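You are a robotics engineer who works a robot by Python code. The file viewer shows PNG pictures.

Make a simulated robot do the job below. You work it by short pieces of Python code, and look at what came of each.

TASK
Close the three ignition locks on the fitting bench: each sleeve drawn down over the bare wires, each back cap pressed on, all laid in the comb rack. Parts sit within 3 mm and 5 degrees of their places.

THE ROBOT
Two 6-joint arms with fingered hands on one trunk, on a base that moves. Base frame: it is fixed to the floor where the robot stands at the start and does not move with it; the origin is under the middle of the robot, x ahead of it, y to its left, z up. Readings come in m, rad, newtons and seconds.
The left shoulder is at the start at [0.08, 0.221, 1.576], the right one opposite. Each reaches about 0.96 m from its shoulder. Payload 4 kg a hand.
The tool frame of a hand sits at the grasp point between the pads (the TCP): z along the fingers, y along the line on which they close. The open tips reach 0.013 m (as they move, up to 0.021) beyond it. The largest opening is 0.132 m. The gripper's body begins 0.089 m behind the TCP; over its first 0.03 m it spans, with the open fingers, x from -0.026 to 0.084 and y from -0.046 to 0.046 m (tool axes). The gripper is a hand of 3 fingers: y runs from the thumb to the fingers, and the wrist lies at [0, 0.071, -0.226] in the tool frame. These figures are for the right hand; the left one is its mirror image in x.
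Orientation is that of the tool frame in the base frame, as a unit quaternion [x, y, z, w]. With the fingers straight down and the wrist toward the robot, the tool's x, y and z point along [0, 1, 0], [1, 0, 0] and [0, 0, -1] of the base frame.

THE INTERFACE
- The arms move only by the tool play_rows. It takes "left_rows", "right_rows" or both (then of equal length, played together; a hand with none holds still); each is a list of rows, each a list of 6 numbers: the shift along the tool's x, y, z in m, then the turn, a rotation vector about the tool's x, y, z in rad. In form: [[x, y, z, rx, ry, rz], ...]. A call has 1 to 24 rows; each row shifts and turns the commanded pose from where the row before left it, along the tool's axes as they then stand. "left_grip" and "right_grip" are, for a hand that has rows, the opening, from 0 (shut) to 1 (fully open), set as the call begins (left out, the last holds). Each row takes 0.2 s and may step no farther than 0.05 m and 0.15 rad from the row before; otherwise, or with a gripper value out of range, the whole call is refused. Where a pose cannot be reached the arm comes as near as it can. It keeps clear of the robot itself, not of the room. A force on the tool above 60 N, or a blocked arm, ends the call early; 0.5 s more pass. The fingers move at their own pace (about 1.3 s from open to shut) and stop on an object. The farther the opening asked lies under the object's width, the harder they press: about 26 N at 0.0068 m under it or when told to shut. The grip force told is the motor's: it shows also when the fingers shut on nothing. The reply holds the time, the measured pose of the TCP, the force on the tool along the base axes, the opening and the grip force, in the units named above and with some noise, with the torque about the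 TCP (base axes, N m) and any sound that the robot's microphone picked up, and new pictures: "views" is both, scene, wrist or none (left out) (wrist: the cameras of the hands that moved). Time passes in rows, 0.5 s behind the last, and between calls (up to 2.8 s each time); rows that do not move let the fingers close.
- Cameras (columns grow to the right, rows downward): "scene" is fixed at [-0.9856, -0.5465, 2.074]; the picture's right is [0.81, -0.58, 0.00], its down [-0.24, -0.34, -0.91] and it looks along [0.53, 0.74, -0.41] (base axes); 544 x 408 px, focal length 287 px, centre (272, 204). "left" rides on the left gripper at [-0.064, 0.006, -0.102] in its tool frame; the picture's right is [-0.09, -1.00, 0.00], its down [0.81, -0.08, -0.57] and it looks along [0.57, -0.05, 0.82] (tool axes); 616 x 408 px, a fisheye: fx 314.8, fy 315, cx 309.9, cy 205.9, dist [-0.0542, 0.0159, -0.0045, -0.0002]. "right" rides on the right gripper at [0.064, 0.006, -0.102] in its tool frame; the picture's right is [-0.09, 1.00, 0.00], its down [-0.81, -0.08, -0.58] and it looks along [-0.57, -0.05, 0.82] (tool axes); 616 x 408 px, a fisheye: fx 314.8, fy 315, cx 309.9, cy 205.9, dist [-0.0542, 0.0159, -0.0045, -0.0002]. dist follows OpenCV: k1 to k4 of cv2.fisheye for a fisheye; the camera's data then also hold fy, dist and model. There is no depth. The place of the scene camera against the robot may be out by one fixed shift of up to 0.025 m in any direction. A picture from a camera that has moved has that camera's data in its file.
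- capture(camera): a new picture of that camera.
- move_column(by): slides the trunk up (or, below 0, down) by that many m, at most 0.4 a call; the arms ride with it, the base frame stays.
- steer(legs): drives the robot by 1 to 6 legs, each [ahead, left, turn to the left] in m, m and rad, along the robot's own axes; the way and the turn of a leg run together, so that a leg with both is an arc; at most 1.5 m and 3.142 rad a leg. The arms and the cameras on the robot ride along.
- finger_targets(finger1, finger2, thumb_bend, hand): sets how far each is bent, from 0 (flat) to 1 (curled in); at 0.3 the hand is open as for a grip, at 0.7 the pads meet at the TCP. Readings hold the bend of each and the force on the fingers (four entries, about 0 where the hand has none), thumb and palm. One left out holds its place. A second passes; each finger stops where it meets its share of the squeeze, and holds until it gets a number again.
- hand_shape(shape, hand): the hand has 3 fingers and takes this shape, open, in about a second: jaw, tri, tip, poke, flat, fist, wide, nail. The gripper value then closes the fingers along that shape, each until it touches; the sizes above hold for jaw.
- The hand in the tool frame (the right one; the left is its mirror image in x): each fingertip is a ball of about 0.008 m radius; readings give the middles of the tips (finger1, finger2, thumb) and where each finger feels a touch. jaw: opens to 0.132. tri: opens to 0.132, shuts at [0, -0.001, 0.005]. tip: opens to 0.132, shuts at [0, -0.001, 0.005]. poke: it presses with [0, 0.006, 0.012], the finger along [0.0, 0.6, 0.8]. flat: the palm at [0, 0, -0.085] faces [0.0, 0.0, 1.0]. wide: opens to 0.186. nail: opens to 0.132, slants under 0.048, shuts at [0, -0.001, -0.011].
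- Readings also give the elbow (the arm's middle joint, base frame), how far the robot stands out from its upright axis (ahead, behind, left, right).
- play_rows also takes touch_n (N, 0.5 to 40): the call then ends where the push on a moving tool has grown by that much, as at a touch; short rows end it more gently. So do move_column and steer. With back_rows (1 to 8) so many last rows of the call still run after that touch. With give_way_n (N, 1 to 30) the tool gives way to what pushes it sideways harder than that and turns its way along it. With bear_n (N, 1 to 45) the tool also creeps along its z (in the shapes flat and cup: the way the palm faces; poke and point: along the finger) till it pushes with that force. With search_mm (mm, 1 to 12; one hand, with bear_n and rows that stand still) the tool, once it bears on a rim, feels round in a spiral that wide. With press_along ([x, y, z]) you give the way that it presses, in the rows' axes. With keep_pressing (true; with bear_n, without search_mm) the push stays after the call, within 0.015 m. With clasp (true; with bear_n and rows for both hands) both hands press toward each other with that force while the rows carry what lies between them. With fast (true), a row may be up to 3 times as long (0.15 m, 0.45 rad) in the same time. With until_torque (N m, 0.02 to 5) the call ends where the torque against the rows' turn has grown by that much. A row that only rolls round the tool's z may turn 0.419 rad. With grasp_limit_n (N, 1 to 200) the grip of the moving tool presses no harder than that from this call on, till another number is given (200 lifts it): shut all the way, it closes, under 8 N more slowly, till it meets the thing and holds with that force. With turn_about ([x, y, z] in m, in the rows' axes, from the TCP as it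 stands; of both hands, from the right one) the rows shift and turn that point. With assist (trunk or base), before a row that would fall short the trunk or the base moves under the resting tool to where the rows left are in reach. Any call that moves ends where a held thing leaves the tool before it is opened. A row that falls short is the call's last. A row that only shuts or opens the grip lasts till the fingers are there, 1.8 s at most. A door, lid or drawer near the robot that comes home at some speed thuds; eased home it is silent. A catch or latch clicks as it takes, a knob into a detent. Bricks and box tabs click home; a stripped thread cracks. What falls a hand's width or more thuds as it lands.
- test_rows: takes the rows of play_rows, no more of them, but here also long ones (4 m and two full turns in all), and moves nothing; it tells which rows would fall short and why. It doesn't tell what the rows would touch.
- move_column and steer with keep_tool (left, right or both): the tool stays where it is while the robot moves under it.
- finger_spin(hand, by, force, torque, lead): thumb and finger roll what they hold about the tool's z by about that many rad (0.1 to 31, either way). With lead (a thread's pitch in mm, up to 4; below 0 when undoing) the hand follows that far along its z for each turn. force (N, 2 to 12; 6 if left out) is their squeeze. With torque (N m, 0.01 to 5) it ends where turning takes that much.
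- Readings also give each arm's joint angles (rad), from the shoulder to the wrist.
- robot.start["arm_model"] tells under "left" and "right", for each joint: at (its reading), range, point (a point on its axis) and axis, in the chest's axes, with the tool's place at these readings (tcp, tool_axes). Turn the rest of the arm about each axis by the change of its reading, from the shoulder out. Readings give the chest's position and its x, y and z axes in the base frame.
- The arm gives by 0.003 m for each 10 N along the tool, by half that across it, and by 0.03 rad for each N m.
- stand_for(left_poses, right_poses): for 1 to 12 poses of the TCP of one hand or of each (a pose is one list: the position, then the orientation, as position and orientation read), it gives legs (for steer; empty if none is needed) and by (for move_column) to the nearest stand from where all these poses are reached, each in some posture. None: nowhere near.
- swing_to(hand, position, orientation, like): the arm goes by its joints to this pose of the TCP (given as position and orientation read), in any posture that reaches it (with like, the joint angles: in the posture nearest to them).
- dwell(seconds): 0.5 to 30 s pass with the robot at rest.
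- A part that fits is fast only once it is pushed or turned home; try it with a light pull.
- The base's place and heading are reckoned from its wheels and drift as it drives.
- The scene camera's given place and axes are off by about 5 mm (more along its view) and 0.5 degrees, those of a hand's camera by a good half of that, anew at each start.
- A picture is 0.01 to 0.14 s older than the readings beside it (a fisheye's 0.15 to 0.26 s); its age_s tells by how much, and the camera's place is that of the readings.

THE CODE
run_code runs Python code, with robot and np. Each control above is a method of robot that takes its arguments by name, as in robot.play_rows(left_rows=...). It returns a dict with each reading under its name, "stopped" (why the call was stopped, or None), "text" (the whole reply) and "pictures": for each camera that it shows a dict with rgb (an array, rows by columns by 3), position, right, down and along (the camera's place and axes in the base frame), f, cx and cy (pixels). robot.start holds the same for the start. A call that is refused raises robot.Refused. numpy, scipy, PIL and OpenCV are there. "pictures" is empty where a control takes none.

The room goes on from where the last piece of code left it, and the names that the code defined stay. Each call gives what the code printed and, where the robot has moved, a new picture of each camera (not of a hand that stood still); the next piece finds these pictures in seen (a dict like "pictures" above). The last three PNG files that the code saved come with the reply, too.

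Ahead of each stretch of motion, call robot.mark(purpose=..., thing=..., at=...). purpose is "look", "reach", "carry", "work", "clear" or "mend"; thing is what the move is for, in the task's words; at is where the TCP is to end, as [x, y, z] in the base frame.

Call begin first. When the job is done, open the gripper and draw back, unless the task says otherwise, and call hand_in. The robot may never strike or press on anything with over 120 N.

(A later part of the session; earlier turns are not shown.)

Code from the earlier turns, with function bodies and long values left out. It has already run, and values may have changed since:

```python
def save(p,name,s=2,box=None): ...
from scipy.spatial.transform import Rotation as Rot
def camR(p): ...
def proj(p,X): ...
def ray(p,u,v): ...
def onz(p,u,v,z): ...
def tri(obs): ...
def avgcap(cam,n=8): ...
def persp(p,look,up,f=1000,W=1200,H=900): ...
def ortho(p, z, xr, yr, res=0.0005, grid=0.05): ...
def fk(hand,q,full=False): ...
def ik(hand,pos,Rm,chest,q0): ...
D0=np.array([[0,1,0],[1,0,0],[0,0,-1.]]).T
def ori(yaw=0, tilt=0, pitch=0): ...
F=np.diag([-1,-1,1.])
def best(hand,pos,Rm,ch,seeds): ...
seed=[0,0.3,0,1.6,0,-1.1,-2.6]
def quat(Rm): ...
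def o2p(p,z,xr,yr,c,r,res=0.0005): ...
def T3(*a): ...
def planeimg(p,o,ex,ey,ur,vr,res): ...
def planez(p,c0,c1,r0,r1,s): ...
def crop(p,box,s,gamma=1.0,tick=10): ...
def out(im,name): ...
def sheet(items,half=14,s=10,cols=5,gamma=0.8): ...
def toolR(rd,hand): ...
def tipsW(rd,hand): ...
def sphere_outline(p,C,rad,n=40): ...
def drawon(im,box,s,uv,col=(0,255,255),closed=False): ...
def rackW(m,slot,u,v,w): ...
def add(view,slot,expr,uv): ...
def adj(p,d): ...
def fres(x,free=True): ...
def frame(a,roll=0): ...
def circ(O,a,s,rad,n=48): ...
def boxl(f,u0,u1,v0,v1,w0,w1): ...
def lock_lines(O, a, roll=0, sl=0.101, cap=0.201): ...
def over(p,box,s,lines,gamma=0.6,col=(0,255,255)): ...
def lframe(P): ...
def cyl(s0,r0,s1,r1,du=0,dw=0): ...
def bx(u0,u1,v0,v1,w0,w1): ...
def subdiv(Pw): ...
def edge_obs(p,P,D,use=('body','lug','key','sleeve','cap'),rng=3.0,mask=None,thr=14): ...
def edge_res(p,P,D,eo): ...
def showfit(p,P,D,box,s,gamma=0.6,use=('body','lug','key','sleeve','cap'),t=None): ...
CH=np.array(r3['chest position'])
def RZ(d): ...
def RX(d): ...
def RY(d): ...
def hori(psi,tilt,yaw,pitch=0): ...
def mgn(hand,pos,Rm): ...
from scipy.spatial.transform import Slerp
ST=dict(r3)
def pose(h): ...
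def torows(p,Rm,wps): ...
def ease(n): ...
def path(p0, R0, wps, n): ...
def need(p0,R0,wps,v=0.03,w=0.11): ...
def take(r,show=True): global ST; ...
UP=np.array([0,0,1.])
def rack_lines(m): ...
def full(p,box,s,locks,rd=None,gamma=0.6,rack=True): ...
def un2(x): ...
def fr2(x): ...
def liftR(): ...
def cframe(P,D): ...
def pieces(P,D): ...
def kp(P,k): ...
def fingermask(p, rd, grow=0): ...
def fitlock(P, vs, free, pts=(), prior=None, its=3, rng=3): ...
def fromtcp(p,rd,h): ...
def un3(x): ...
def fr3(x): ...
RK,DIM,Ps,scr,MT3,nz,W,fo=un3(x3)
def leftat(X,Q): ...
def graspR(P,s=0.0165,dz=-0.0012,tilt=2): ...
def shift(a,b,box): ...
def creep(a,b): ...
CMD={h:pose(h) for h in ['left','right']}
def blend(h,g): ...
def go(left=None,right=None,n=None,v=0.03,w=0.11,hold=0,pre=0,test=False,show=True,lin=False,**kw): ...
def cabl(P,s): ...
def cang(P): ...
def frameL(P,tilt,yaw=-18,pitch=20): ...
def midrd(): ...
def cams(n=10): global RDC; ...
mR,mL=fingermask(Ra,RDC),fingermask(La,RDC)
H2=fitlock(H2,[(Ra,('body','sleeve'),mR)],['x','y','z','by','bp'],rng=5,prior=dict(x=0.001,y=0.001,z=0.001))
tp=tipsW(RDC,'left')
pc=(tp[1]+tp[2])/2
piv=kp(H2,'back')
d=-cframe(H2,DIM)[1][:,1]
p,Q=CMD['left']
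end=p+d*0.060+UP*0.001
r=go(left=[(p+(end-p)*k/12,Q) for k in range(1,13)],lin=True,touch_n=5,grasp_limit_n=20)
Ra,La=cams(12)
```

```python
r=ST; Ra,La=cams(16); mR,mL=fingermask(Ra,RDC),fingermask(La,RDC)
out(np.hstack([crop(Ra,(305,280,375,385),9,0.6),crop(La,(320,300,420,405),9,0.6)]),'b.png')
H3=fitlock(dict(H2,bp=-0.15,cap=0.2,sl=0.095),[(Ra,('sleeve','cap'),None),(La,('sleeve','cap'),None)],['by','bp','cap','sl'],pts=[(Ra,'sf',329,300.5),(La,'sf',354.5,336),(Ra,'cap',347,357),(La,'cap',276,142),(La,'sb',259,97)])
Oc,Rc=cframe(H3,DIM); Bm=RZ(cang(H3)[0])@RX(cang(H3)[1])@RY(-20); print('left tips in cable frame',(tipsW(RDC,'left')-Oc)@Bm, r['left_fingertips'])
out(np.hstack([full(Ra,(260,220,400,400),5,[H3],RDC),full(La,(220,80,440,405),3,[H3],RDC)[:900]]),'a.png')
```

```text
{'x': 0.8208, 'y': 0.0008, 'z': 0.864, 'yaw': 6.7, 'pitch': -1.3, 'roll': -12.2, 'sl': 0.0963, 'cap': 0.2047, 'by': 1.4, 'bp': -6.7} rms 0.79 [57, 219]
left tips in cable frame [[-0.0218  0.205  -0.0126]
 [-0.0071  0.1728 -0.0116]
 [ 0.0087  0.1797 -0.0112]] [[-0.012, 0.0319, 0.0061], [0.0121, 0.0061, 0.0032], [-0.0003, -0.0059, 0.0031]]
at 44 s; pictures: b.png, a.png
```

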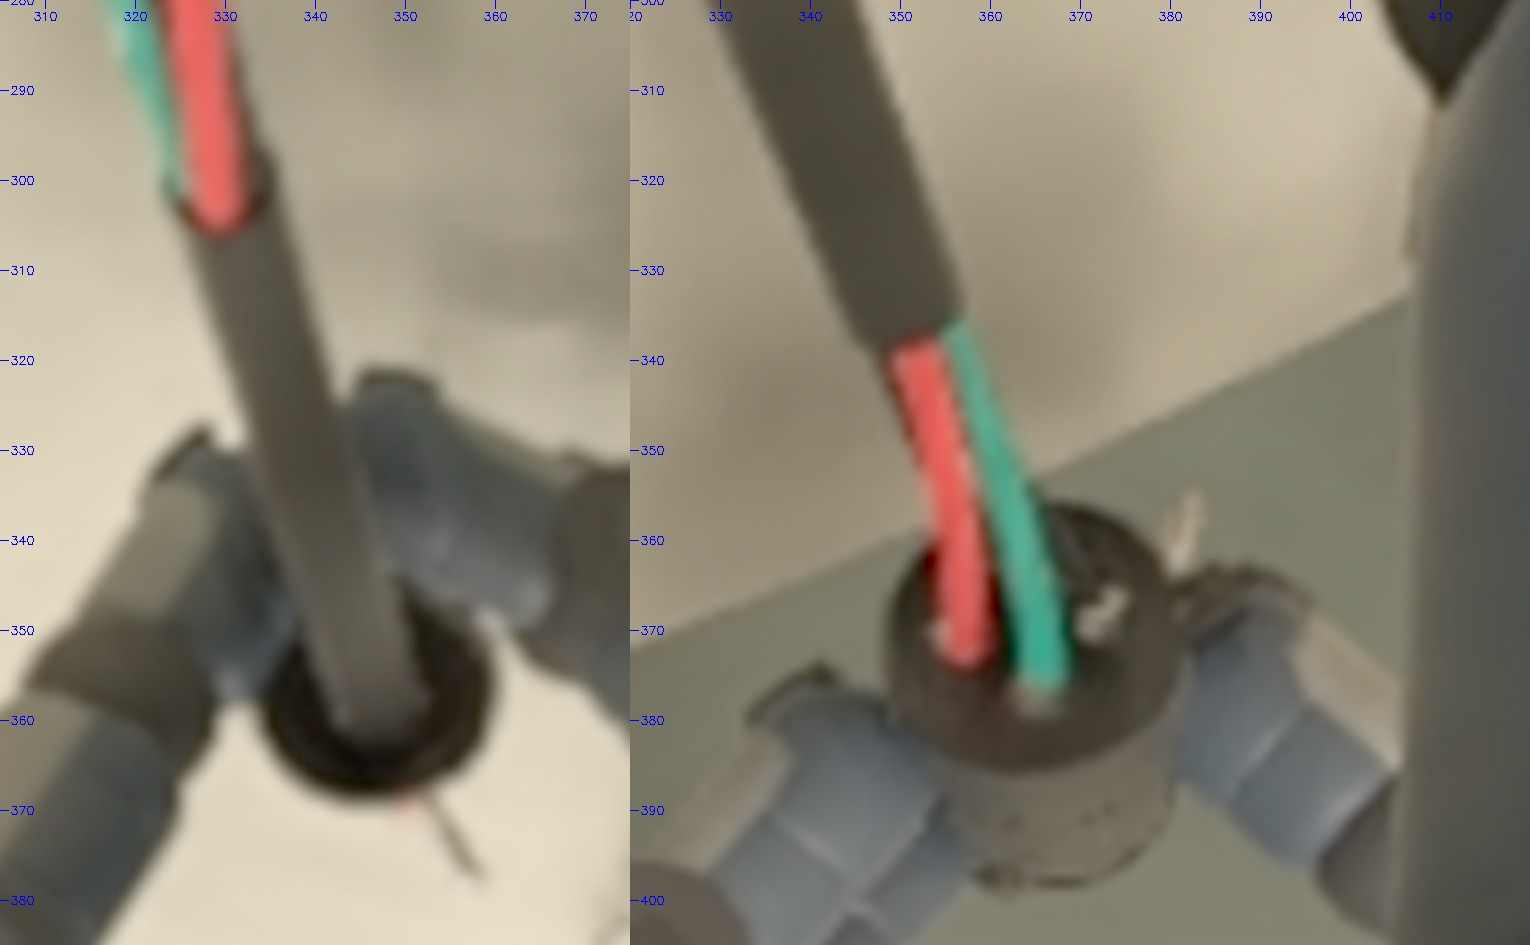

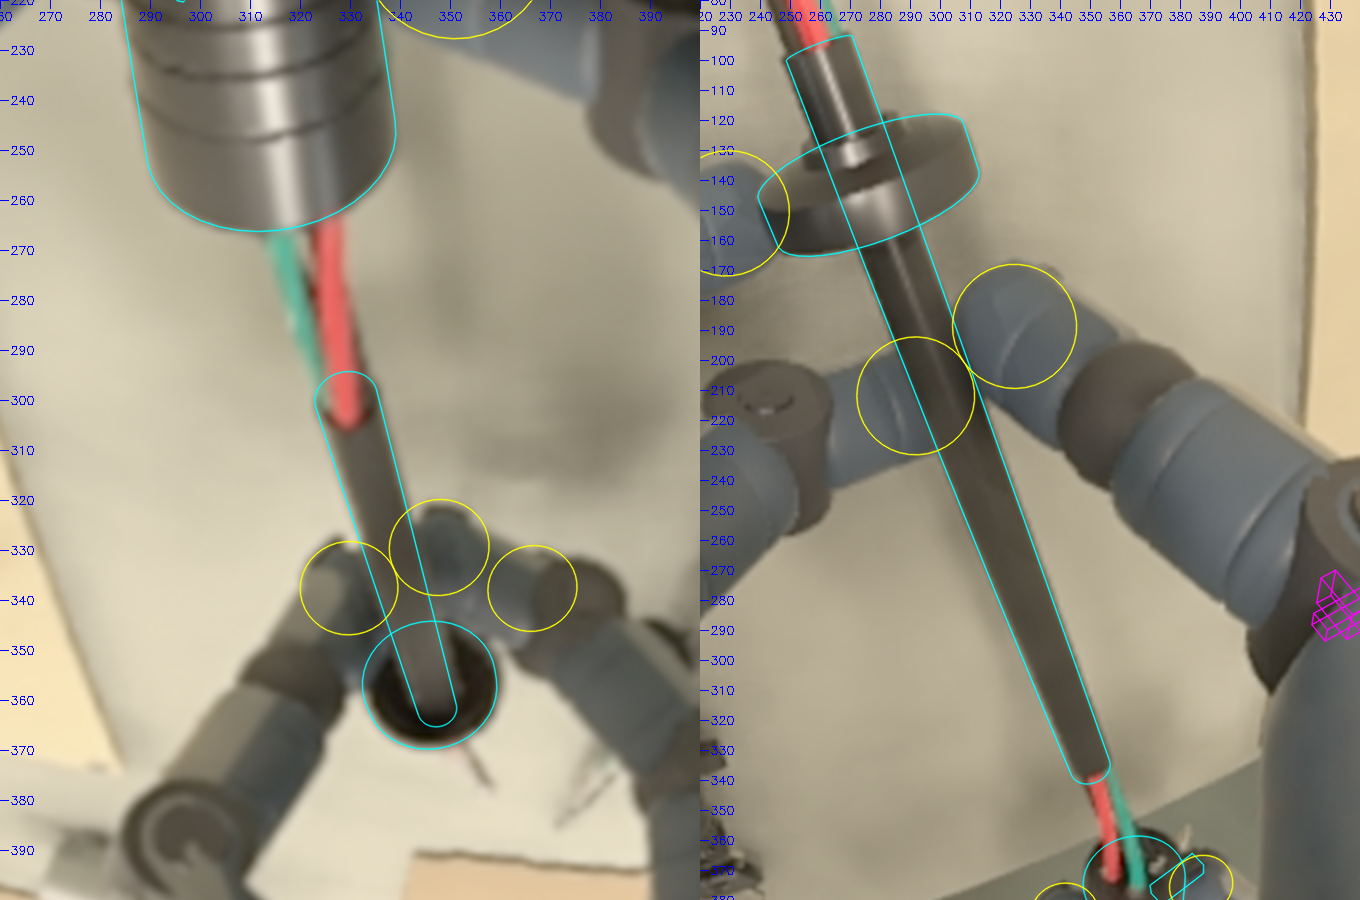

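```python
HA=dict(H3,bp=np.radians(-10.1),by=np.radians(-1.2)); d=-cframe(HA,DIM)[1][:,1]
p,Q=CMD['left']; tg=p+d*0.016-Q[:,2]*0.004
robot.mark(purpose='mend',thing='sleeve',at=tg.tolist())
r=go(left=[(tg,Q)],n=3,pre=1,left_grip=0.24)
Ra,La=cams(16); mR,mL=fingermask(Ra,RDC),fingermask(La,RDC)
out(np.hstack([full(Ra,(280,280,410,390),7,[HA],RDC,rack=False),full(La,(200,50,440,306),3,[HA],RDC,rack=False)[:768].repeat(1,0)[np.r_[0:768,767,767]]]),'a.png')
```

```text
t 45.7 stopped: None ["left joints allow a turn about the tool's z of: [0.175, -2.094]"]
  left [0.7996, 0.1648, 0.8462] F [-0.8, 0.4, -0.1] T [-0.01, 0.0, 0.02] gap 0.0313 grip 0.1 ff [0.0, 0.1, 0.1, 0.0, 0.0, 0.0] bend [0.6, 0.61, 0.6]
  right [0.8168, 0.0165, 0.8637] F [0.0, 0.4, 0.1] T [-0.04, -0.03, 0.02] gap 0.0188 grip 10.7 ff [5.7, 5.2, 0.0, 0.0, 10.9, 0.1] bend [0.67, 0.66, 0.67]
  err left [-0.3  1.3  0.5] [ 0.07 -0.09  0.01]
at 46 s; pictures: scene, left, a.png
```

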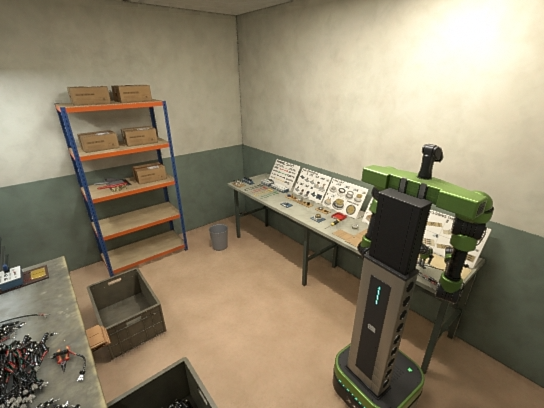

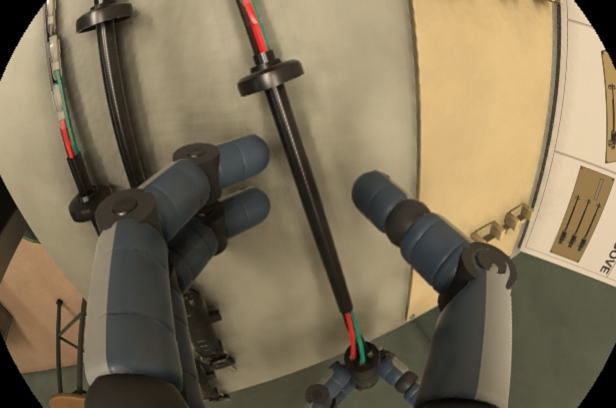

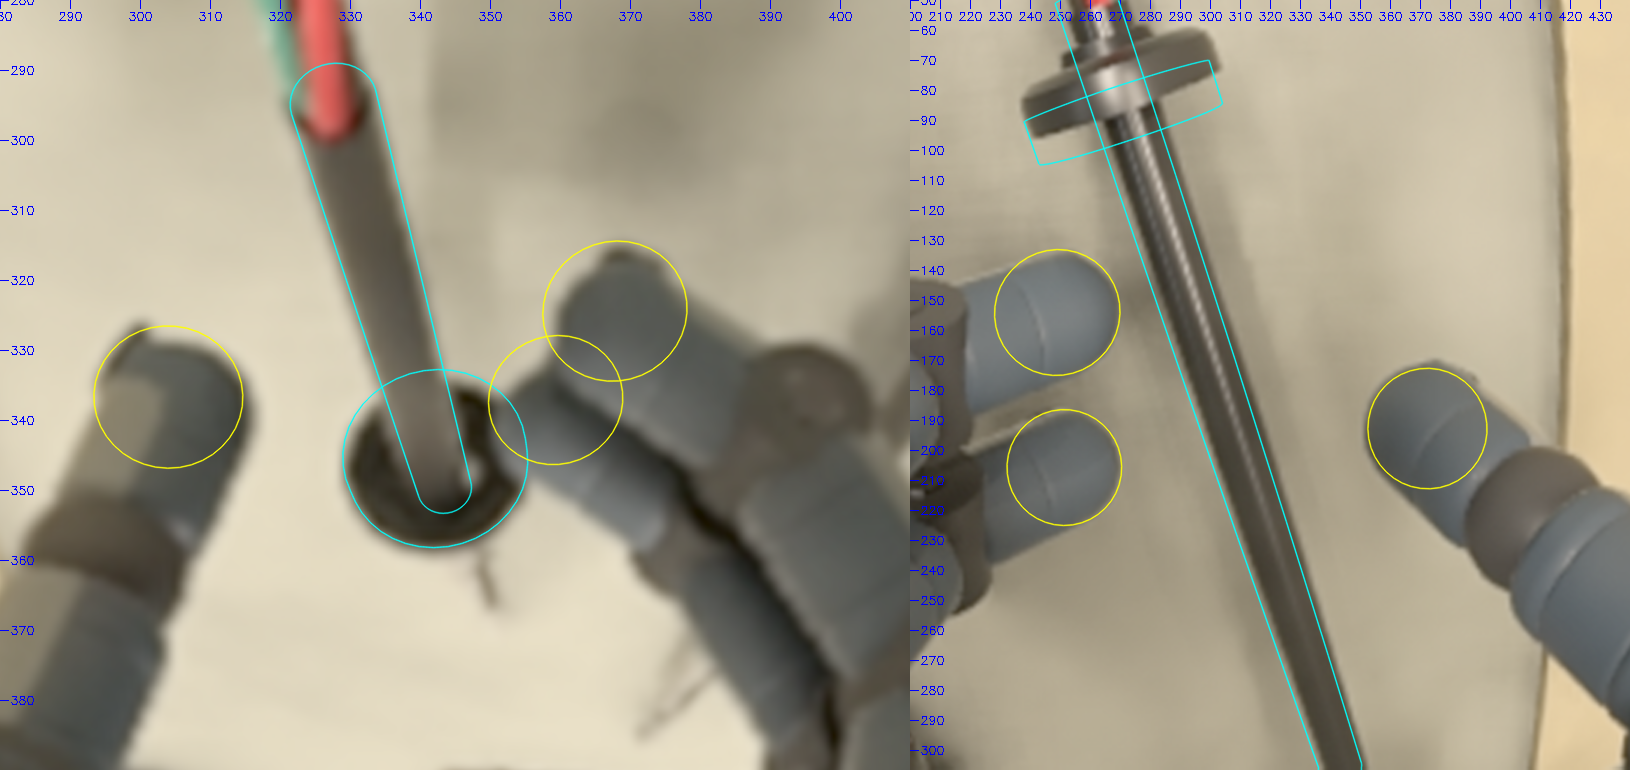

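```python
HA=fitlock(HA,[(Ra,('sleeve','cap'),mR),(La,('sleeve','cap'),mL)],['by','bp','cap','sl'],pts=[(Ra,'sf',327.5,296),(La,'sf',345,312),(Ra,'cap',342,345.7),(La,'cap',270,78),(La,'sb',264,52.5)])
def reltips(P,pitch=20,h='left'):
    Oc,Rc=cframe(P,DIM); Bm=RZ(cang(P)[0])@RX(cang(P)[1])@RY(-pitch); return (tipsW(RDC,h)-Oc)@Bm
print(reltips(HA),ST['left_fingertips'],proj(Ra,cabl(HA,0.161)))
```

```text
{'x': 0.8208, 'y': 0.0008, 'z': 0.864, 'yaw': 6.7, 'pitch': -1.3, 'roll': -12.2, 'sl': 0.094, 'cap': 0.2083, 'by': -1.5, 'bp': -9.9} rms 0.80 [65, 242]
[[-0.0166  0.1858  0.0027]
 [-0.0242  0.1639  0.0009]
 [ 0.0251  0.157   0.0012]] [[-0.0111, 0.0241, 0.0063], [0.0121, 0.0231, 0.0052], [0.0002, -0.0252, 0.004]] [336.6977 329.8142]
at 46 s; pictures: none, as the robot has not moved
```

```python
r=take(robot.finger_targets(finger2=0.76,thumb_bend=0.71,hand='left')); print(r['left_fingertips'])
```

```text
t 47.0 stopped: None []
  left [0.7995, 0.1645, 0.8463] F [-0.2, -1.0, 0.3] T [-0.02, -0.02, 0.05] gap 0.015 grip 0.0 ff [0.0, 0.0, 0.0, 0.1, 0.0, 0.0] bend [0.6, 0.74, 0.73]
  right [0.8167, 0.0166, 0.8636] F [0.4, -0.2, -0.9] T [-0.04, 0.01, 0.02] gap 0.0188 grip 10.8 ff [5.8, 4.9, 0.0, 0.0, 10.9, 0.1] bend [0.67, 0.66, 0.67]
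[[-0.0111, 0.0241, 0.0063], [0.0119, 0.0009, -0.0001], [0.0001, -0.0044, 0.0021]]
at 47 s; pictures: scene, left
```

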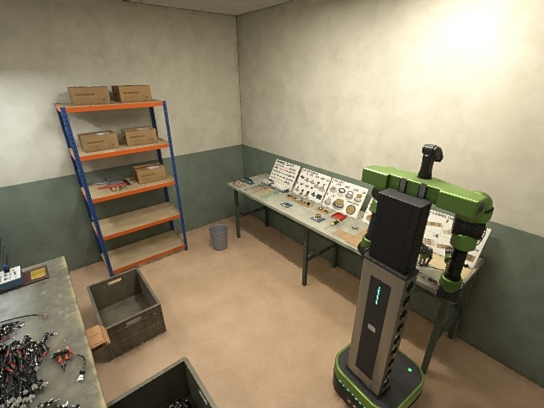

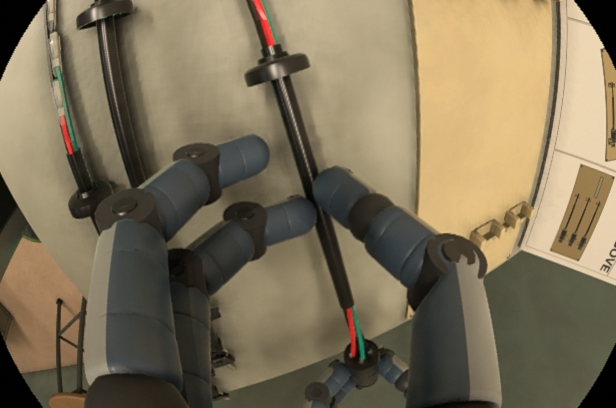

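```python
Ra,La=cams(12)
out(np.hstack([full(Ra,(280,280,410,390),7,[HA],RDC,rack=False),crop(La,(230,140,380,250),7,0.6)]),'a.png')
```

```text
at 47 s; pictures: a.png
```

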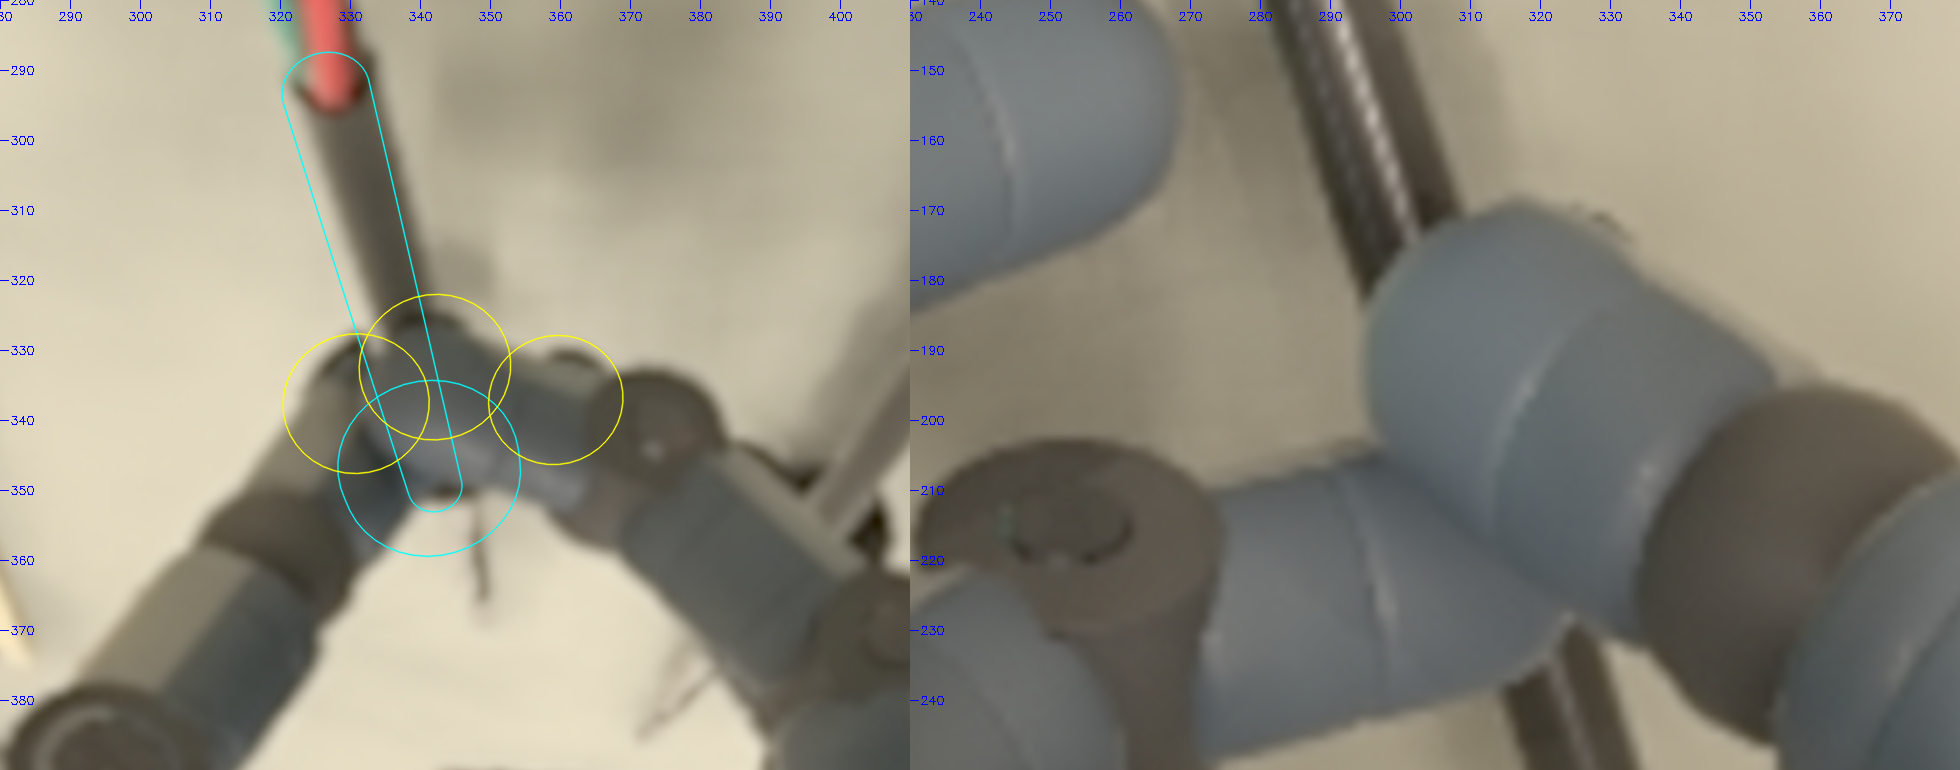

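```python
print(cang(HA))
for tilt in [-41,-35]:
  for pitch in [0,15,30]:
    o=[]
    for s in [0.175,0.12]:
        Q=hori(cang(HA)[0],tilt,0,pitch); q,e,m=ik('left',cabl(HA,s)-Q[:,2]*0.004,Q,CH,seed); o.append((np.round(q[[0,4,5,6]],2).tolist(),round(e,3)))
    print(tilt,pitch,o)
out(crop(La,(200,0,400,140),6,0.7),'a.png')
```

```text
(np.float64(7.337043132983534), np.float64(-11.30398946627533))
-41 0 [([-0.01, 0.6, -0.81, -2.97], np.float64(0.0)), ([-0.18, 0.43, -0.75, -2.74], np.float64(0.0))]
-41 15 [([-0.12, 0.54, -0.49, -3.0], np.float64(0.023)), ([-0.22, 0.51, -0.44, -2.94], np.float64(0.0))]
-41 30 [([-0.25, 0.43, -0.11, -3.0], np.float64(0.042)), ([-0.33, 0.46, -0.09, -3.0], np.float64(0.014))]
-35 0 [([-0.07, 0.42, -0.83, -2.86], np.float64(0.0)), ([-0.23, 0.26, -0.81, -2.64], np.float64(0.0))]
-35 15 [([-0.13, 0.46, -0.51, -3.0], np.float64(0.005)), ([-0.29, 0.18, -0.48, -2.68], np.float64(0.0))]
-35 30 [([-0.24, 0.37, -0.13, -3.0], np.float64(0.02)), ([-0.35, -0.08, -0.12, -2.52], np.float64(0.0))]
at 47 s; pictures: a.png
```

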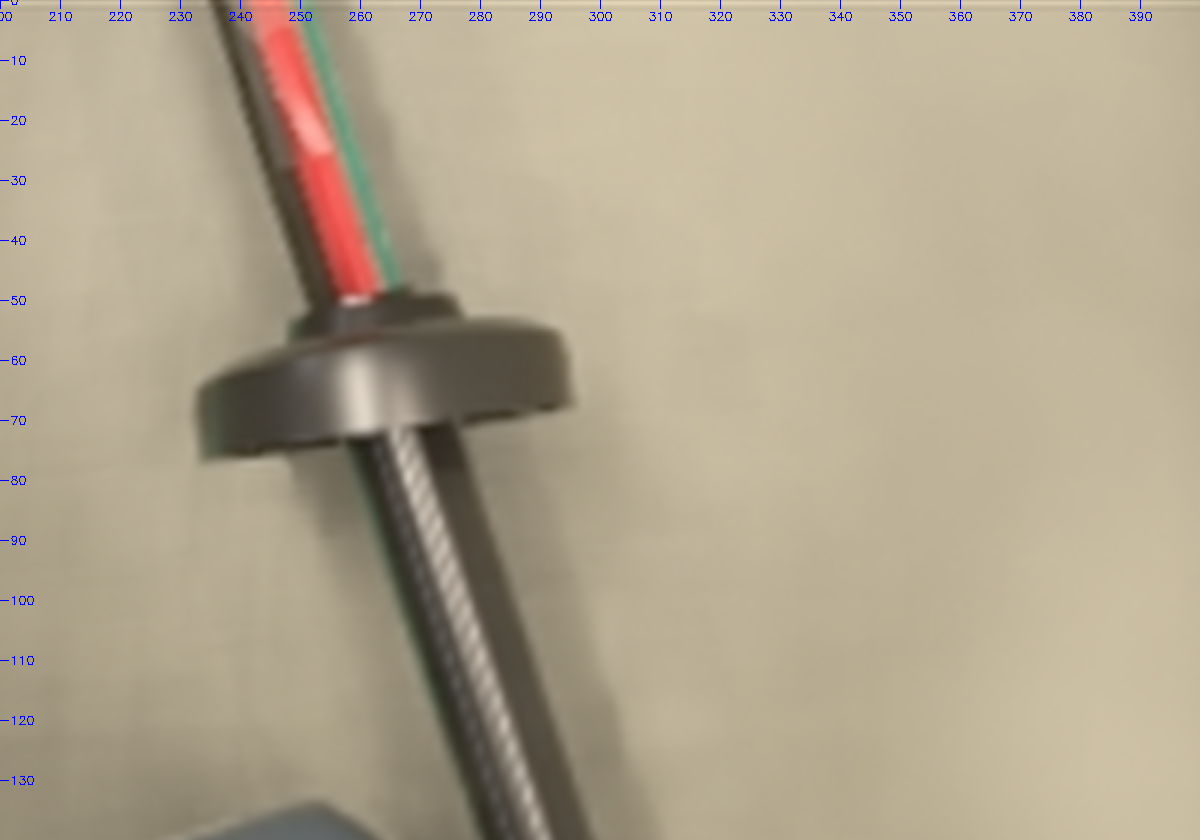

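```python
p,Q=CMD['left']
X=cabl(HA,0.236); tl=leftat(X,Q); print(mgn('left',*tl))
robot.mark(purpose='mend',thing='back cap',at=tl[0].tolist())
r=go(left=[(p-Q[:,2]*0.009,Q)],n=4,show=False)
r=go(left=[(tl[0]*0.6+p*0.4-Q[:,2]*0.012,Q),tl],n=7,pre=1,left_grip=0.36)
Ra,La=cams(12); mR,mL=fingermask(Ra,RDC),fingermask(La,RDC)
out(np.hstack([full(Ra,(280,280,410,390),7,[HA],RDC,rack=False),full(La,(200,80,440,336),3,[HA],RDC,rack=False)[np.r_[0:768,767,767]]]),'a.png')
```

```text
-0.01948461818813902
t 51.8 stopped: None ["left joints allow a turn about the tool's z of: [0.0, -2.443]"]
  left [0.7887, 0.2374, 0.8328] F [0.4, -0.7, 0.1] T [-0.02, -0.03, 0.0] gap 0.0462 grip 0.1 ff [0.1, 0.0, 0.0, 0.0, 0.0, 0.0] bend [0.56, 0.55, 0.56]
  right [0.8167, 0.0167, 0.8637] F [-0.6, 0.0, -0.6] T [-0.02, -0.04, 0.0] gap 0.0188 grip 10.3 ff [5.7, 5.1, 0.0, 0.0, 10.8, 0.0] bend [0.67, 0.66, 0.67]
  err left [-2.5  0.2  2.3] [ 0.19 -0.09  0.2 ]
at 52 s; pictures: scene, left, a.png
```

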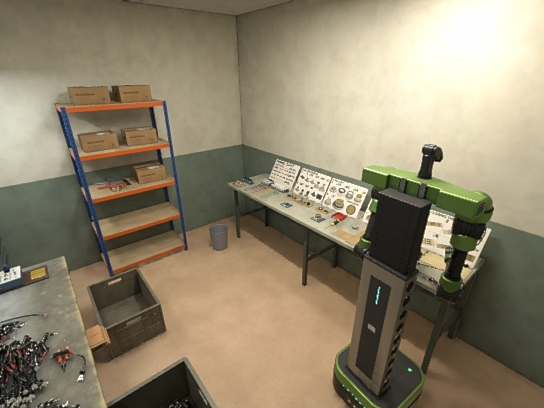

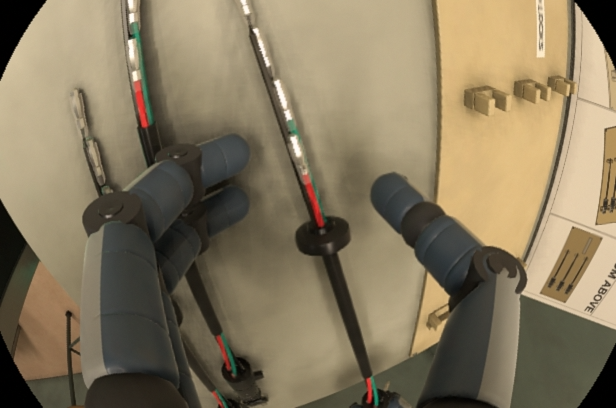

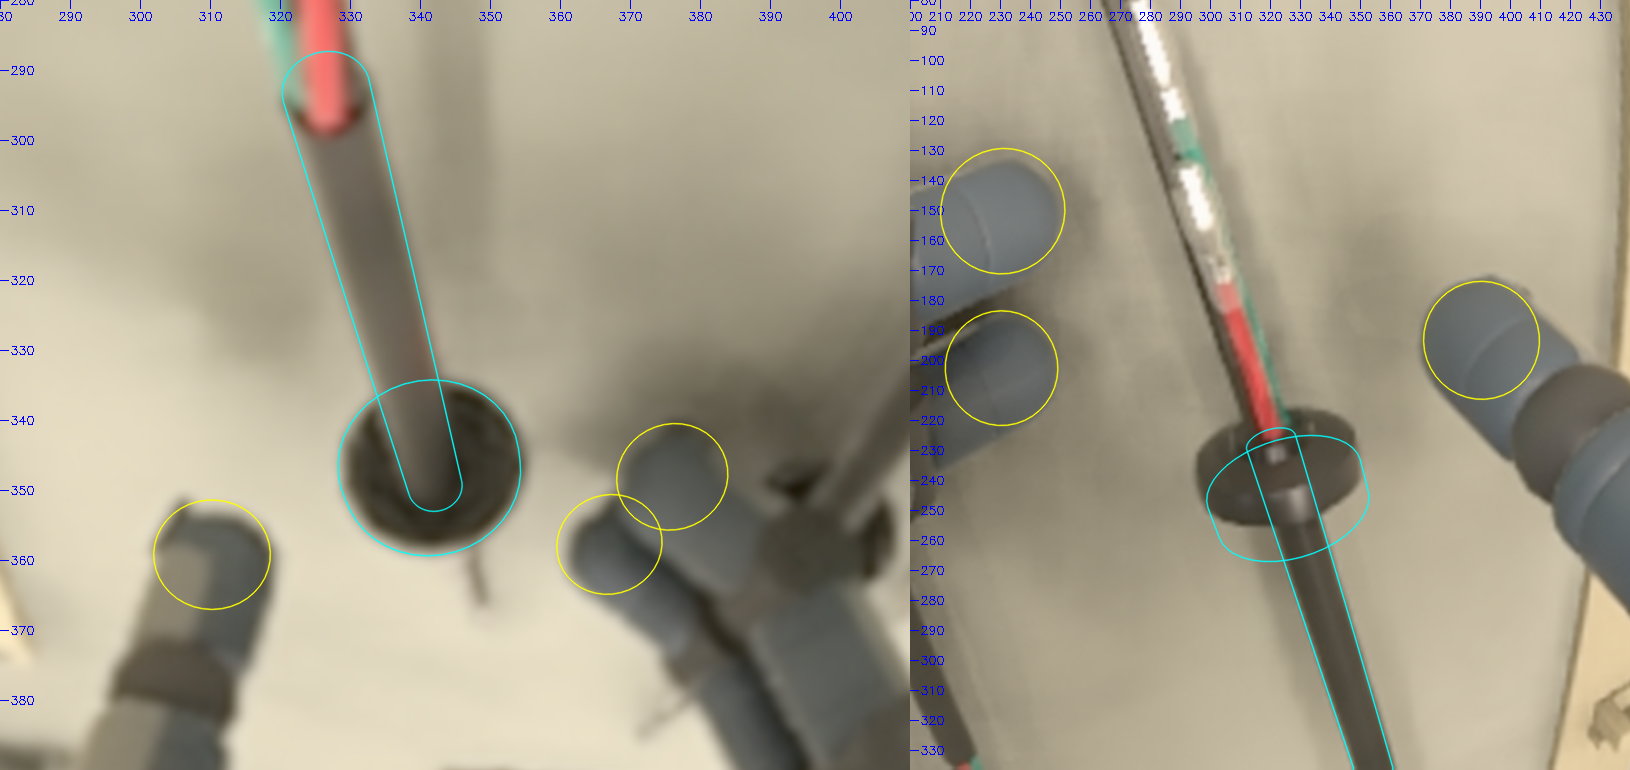

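```python
HA=fitlock(dict(HA,cap=0.215),[(Ra,('sleeve','cap'),mR),(La,('sleeve','cap'),mL)],['by','bp','cap'],pts=[(Ra,'cap',342,346),(La,'cap',322.5,235.5)])
print(reltips(HA))
r=take(robot.finger_targets(finger1=0.62,finger2=0.669,thumb_bend=0.676,hand='left')); print(r['left_fingertips'])
Q=CMD['left'][1]
W_=[leftat(cabl(HA,s)+Q[:,2]*0.001,Q) for s in [0.226,0.150]]
robot.mark(purpose='work',thing='back cap',at=W_[-1][0].tolist())
p0=CMD['left'][0]
rows=[(p0*0.5+W_[0][0]*0.5,Q),W_[0]]+[(W_[0][0]+(W_[1][0]-W_[0][0])*k/15,Q) for k in range(1,16)]
r=go(left=rows,lin=True,touch_n=4)
Ra,La=cams(12); mR,mL=fingermask(Ra,RDC),fingermask(La,RDC)
out(np.hstack([full(Ra,(280,260,410,390),6,[HA],RDC,rack=False),full(La,(200,120,440,380),3,[HA],RDC,rack=False)]),'a.png')
```

```text
{'x': 0.8208, 'y': 0.0008, 'z': 0.864, 'yaw': 6.7, 'pitch': -1.3, 'roll': -12.2, 'sl': 0.094, 'cap': 0.213, 'by': -1.7, 'bp': -10.3} rms 0.60 [78, 191]
[[-0.0229  0.2645  0.006 ]
 [-0.0327  0.2426  0.0033]
 [ 0.0322  0.2292  0.0022]]
t 52.8 stopped: None []
  left [0.7888, 0.2374, 0.8326] F [0.8, 0.4, 0.5] T [-0.02, 0.04, 0.01] gap 0.0223 grip 0.0 ff [0.0, 0.1, 0.0, 0.1, 0.0, 0.0] bend [0.62, 0.66, 0.68]
  right [0.8168, 0.0166, 0.8635] F [-0.1, -0.3, -0.4] T [-0.03, 0.01, -0.01] gap 0.0188 grip 11.4 ff [5.8, 5.0, 0.0, 0.0, 10.9, 0.0] bend [0.67, 0.66, 0.67]
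[[-0.0119, 0.022, 0.0059], [0.0117, 0.0154, 0.0043], [0.0004, -0.0144, 0.0036]]
t 56.7 stopped: None ["left joints allow a turn about the tool's z of: [0.175, -2.094]"]
  left [0.8038, 0.154, 0.8473] F [0.4, 0.3, 0.6] T [0.0, -0.01, 0.0] gap 0.0222 grip 0.0 ff [0.0, 0.0, 0.0, 0.1, 0.0, 0.0] bend [0.62, 0.66, 0.68]
  right [0.8168, 0.0165, 0.8636] F [-0.2, -0.5, -0.2] T [-0.06, -0.01, 0.0] gap 0.0188 grip 10.9 ff [5.7, 5.1, 0.0, 0.0, 10.9, 0.1] bend [0.67, 0.66, 0.67]
  err left [1.3 0.6 1.8] [ 0.02 -0.05 -0.03]
at 57 s; pictures: scene, left, a.png
```

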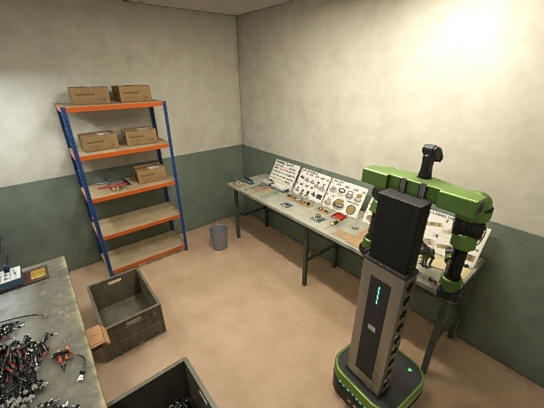

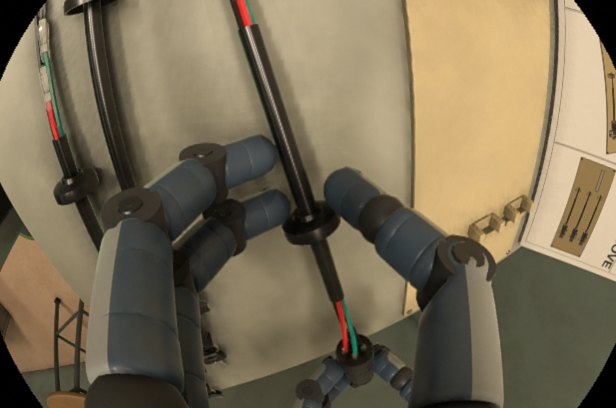

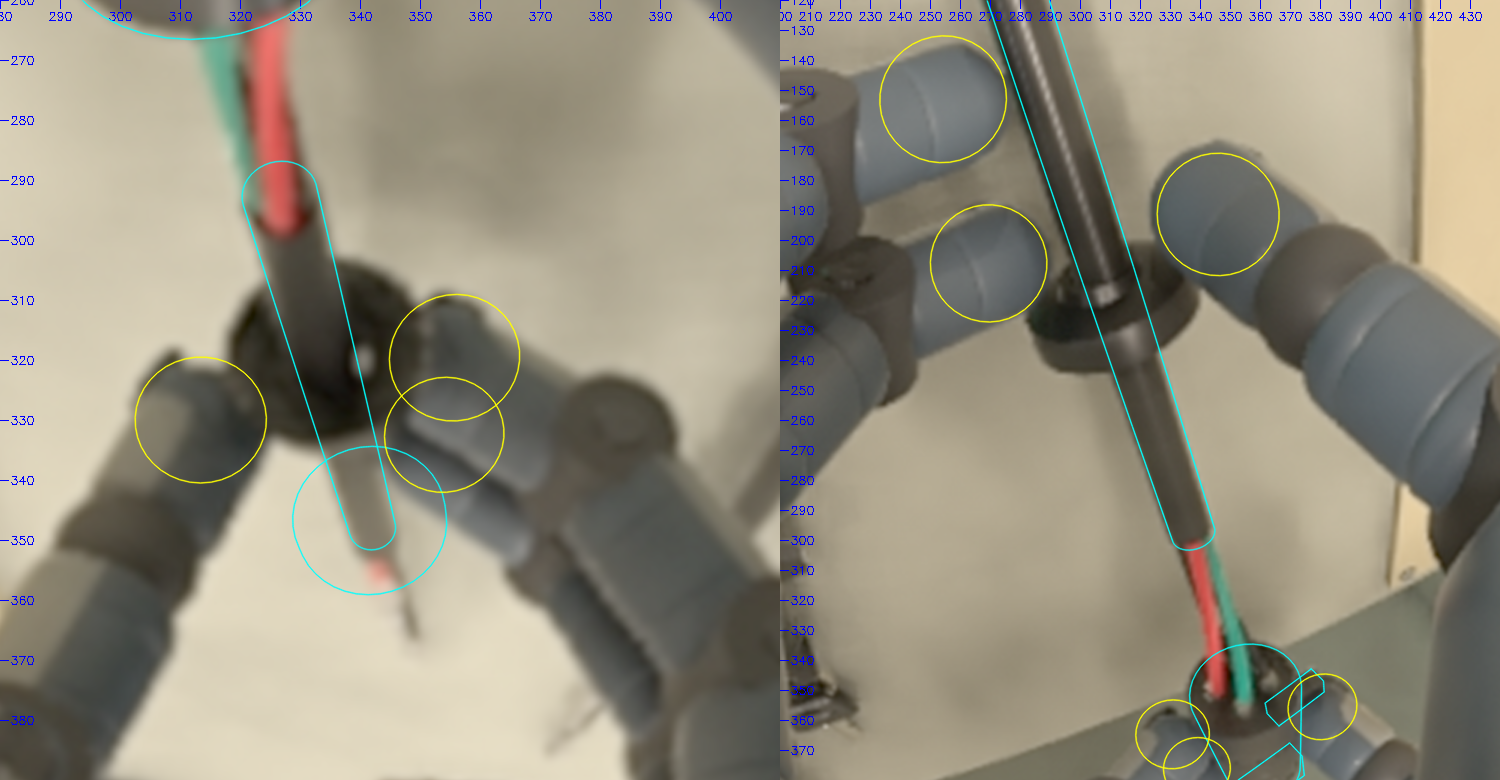

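```python
HA=fitlock(dict(HA,cap=0.136),[(Ra,('sleeve','cap'),mR),(La,('sleeve','cap'),mL)],['by','bp','cap','sl'],pts=[(Ra,'cap',334.5,318.5),(La,'cap',311.5,222),(Ra,'sf',327,295.5),(La,'sf',338.5,300.5)])
print(reltips(HA))
def vpose(P,s,t=26,pitch=5,dz=0.0):
    yw,sl=cang(P); Q=RZ(yw)@RX(sl)@RY(-pitch)@RX(-t)@D0@F
    return cabl(P,s)-Q[:,2]*(0.0043-dz),Q
tl=vpose(HA,0.172,dz=0.0008); print(mgn('left',*tl),mgn('left',*vpose(HA,0.12)))
robot.mark(purpose='reach',thing='sleeve',at=tl[0].tolist())
r=go(left=[tl],n=8,left_grip=0.22,grasp_limit_n=12)
Ra,La=cams(12); mR,mL=fingermask(Ra,RDC),fingermask(La,RDC)
print(reltips(HA,5))
out(np.hstack([full(Ra,(280,260,410,390),6,[HA],RDC,rack=False),full(La,(200,100,440,360),3,[HA],RDC,rack=False)]),'a.png')
```

```text
{'x': 0.8208, 'y': 0.0008, 'z': 0.864, 'yaw': 6.7, 'pitch': -1.3, 'roll': -12.2, 'sl': 0.0943, 'cap': 0.1372, 'by': -1.5, 'bp': -10.4} rms 0.73 [48, 217]
[[-0.0122  0.1749  0.0018]
 [-0.0149  0.1506 -0.    ]
 [ 0.017   0.1498  0.0006]]
0.07459420600736655 0.32759982841367563
t 59.0 stopped: None ["left joints allow a turn about the tool's z of: [0.0, -2.269]"]
  left [0.7996, 0.1722, 0.8404] F [0.4, 0.1, -0.3] T [0.01, -0.02, 0.0] gap 0.0275 grip 0.1 ff [0.0, 0.0, 0.0, 0.2, 0.0, 0.0] bend [0.61, 0.61, 0.62]
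  right [0.8167, 0.0166, 0.8637] F [-0.2, -0.4, 0.0] T [-0.04, 0.01, -0.01] gap 0.0188 grip 10.9 ff [5.7, 5.0, 0.0, 0.0, 10.8, 0.0] bend [0.67, 0.66, 0.67]
  err left [0.7 1.4 0.3] [-0.25  0.01  0.1 ]
[[-0.0214  0.1823 -0.0071]
 [-0.0226  0.1607  0.005 ]
 [ 0.0249  0.1723 -0.0015]]
at 59 s; pictures: scene, left, a.png
```

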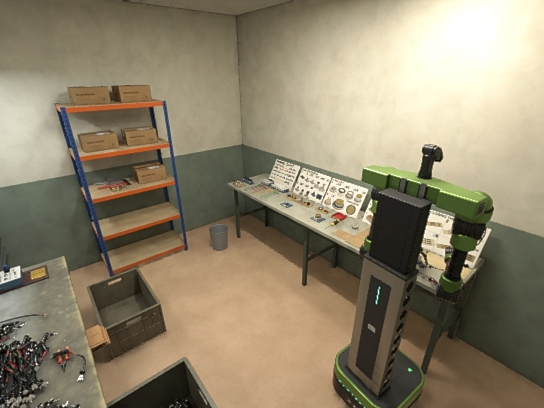

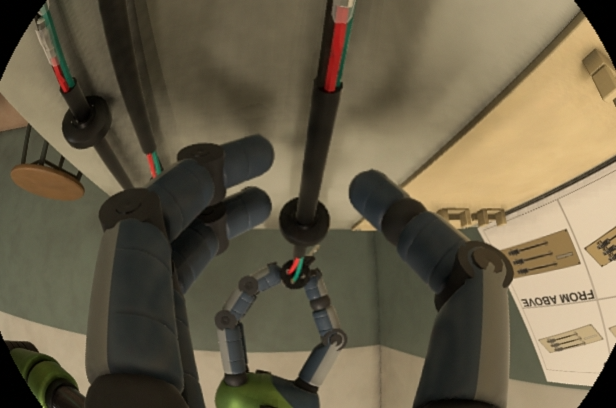

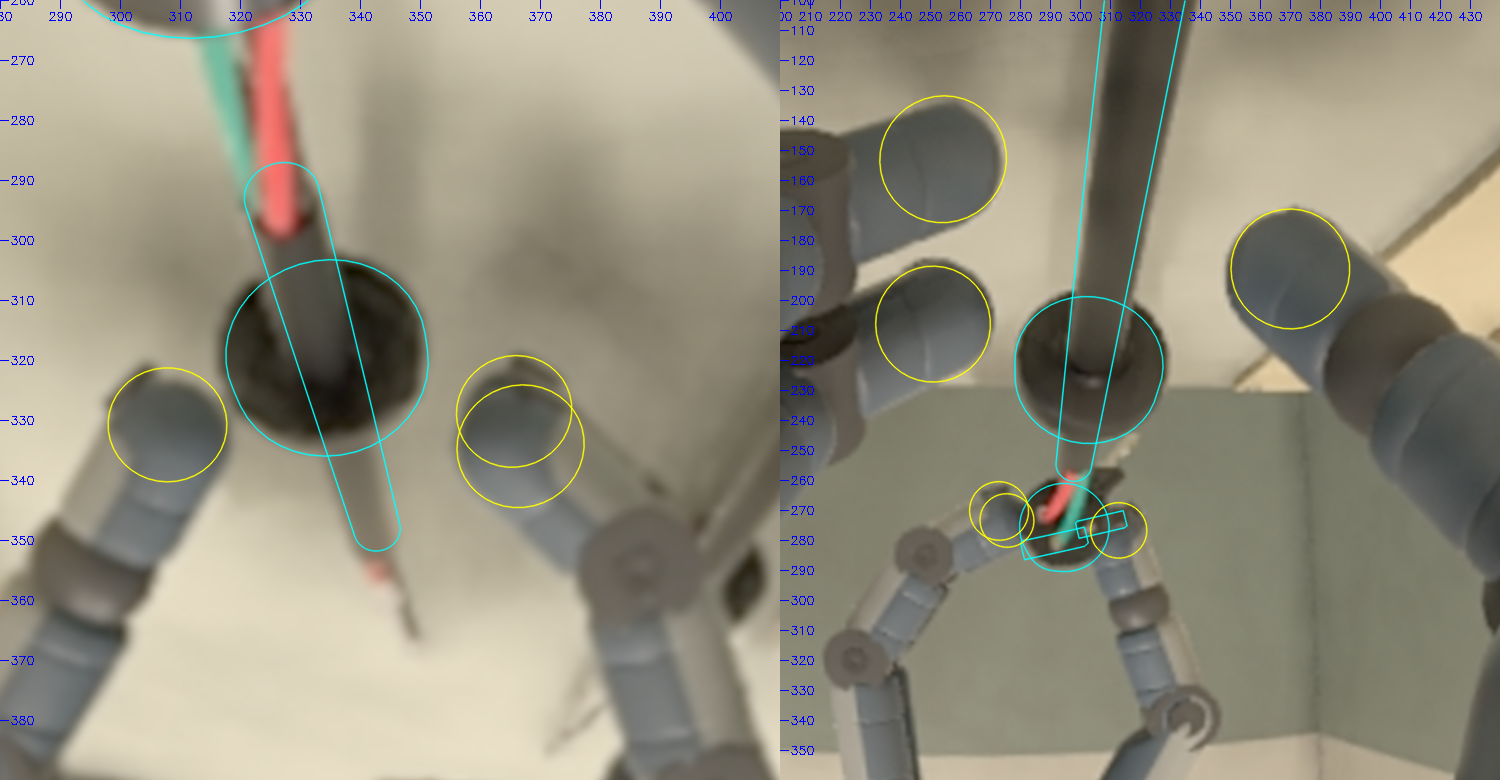

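```python
r=take(robot.finger_targets(finger1=0.695,finger2=0.695,thumb_bend=0.74,hand='left')); print(r['left_fingertips'])
Ra,La=cams(8)
out(np.hstack([full(Ra,(280,260,410,390),6,[HA],RDC,rack=False),full(La,(200,100,440,360),3,[HA],RDC,rack=False)]),'a.png')
```

```text
t 61.1 stopped: None []
  left [0.7994, 0.1701, 0.8375] F [-1.3, 0.8, 0.5] T [-0.04, 0.05, -0.08] gap 0.0056 grip 11.7 ff [4.4, 7.4, 0.1, 0.0, 10.6, 0.0] bend [0.67, 0.65, 0.73]
  right [0.8168, 0.0165, 0.8635] F [0.4, -1.0, -1.7] T [-0.01, -0.03, 0.0] gap 0.0188 grip 10.7 ff [5.6, 4.6, 0.0, 0.0, 11.0, 0.0] bend [0.67, 0.66, 0.67]
[[-0.0123, 0.0113, 0.0065], [0.0119, 0.0156, 0.0073], [-0.0001, -0.0045, 0.0023]]
at 61 s; pictures: scene, left, a.png
```

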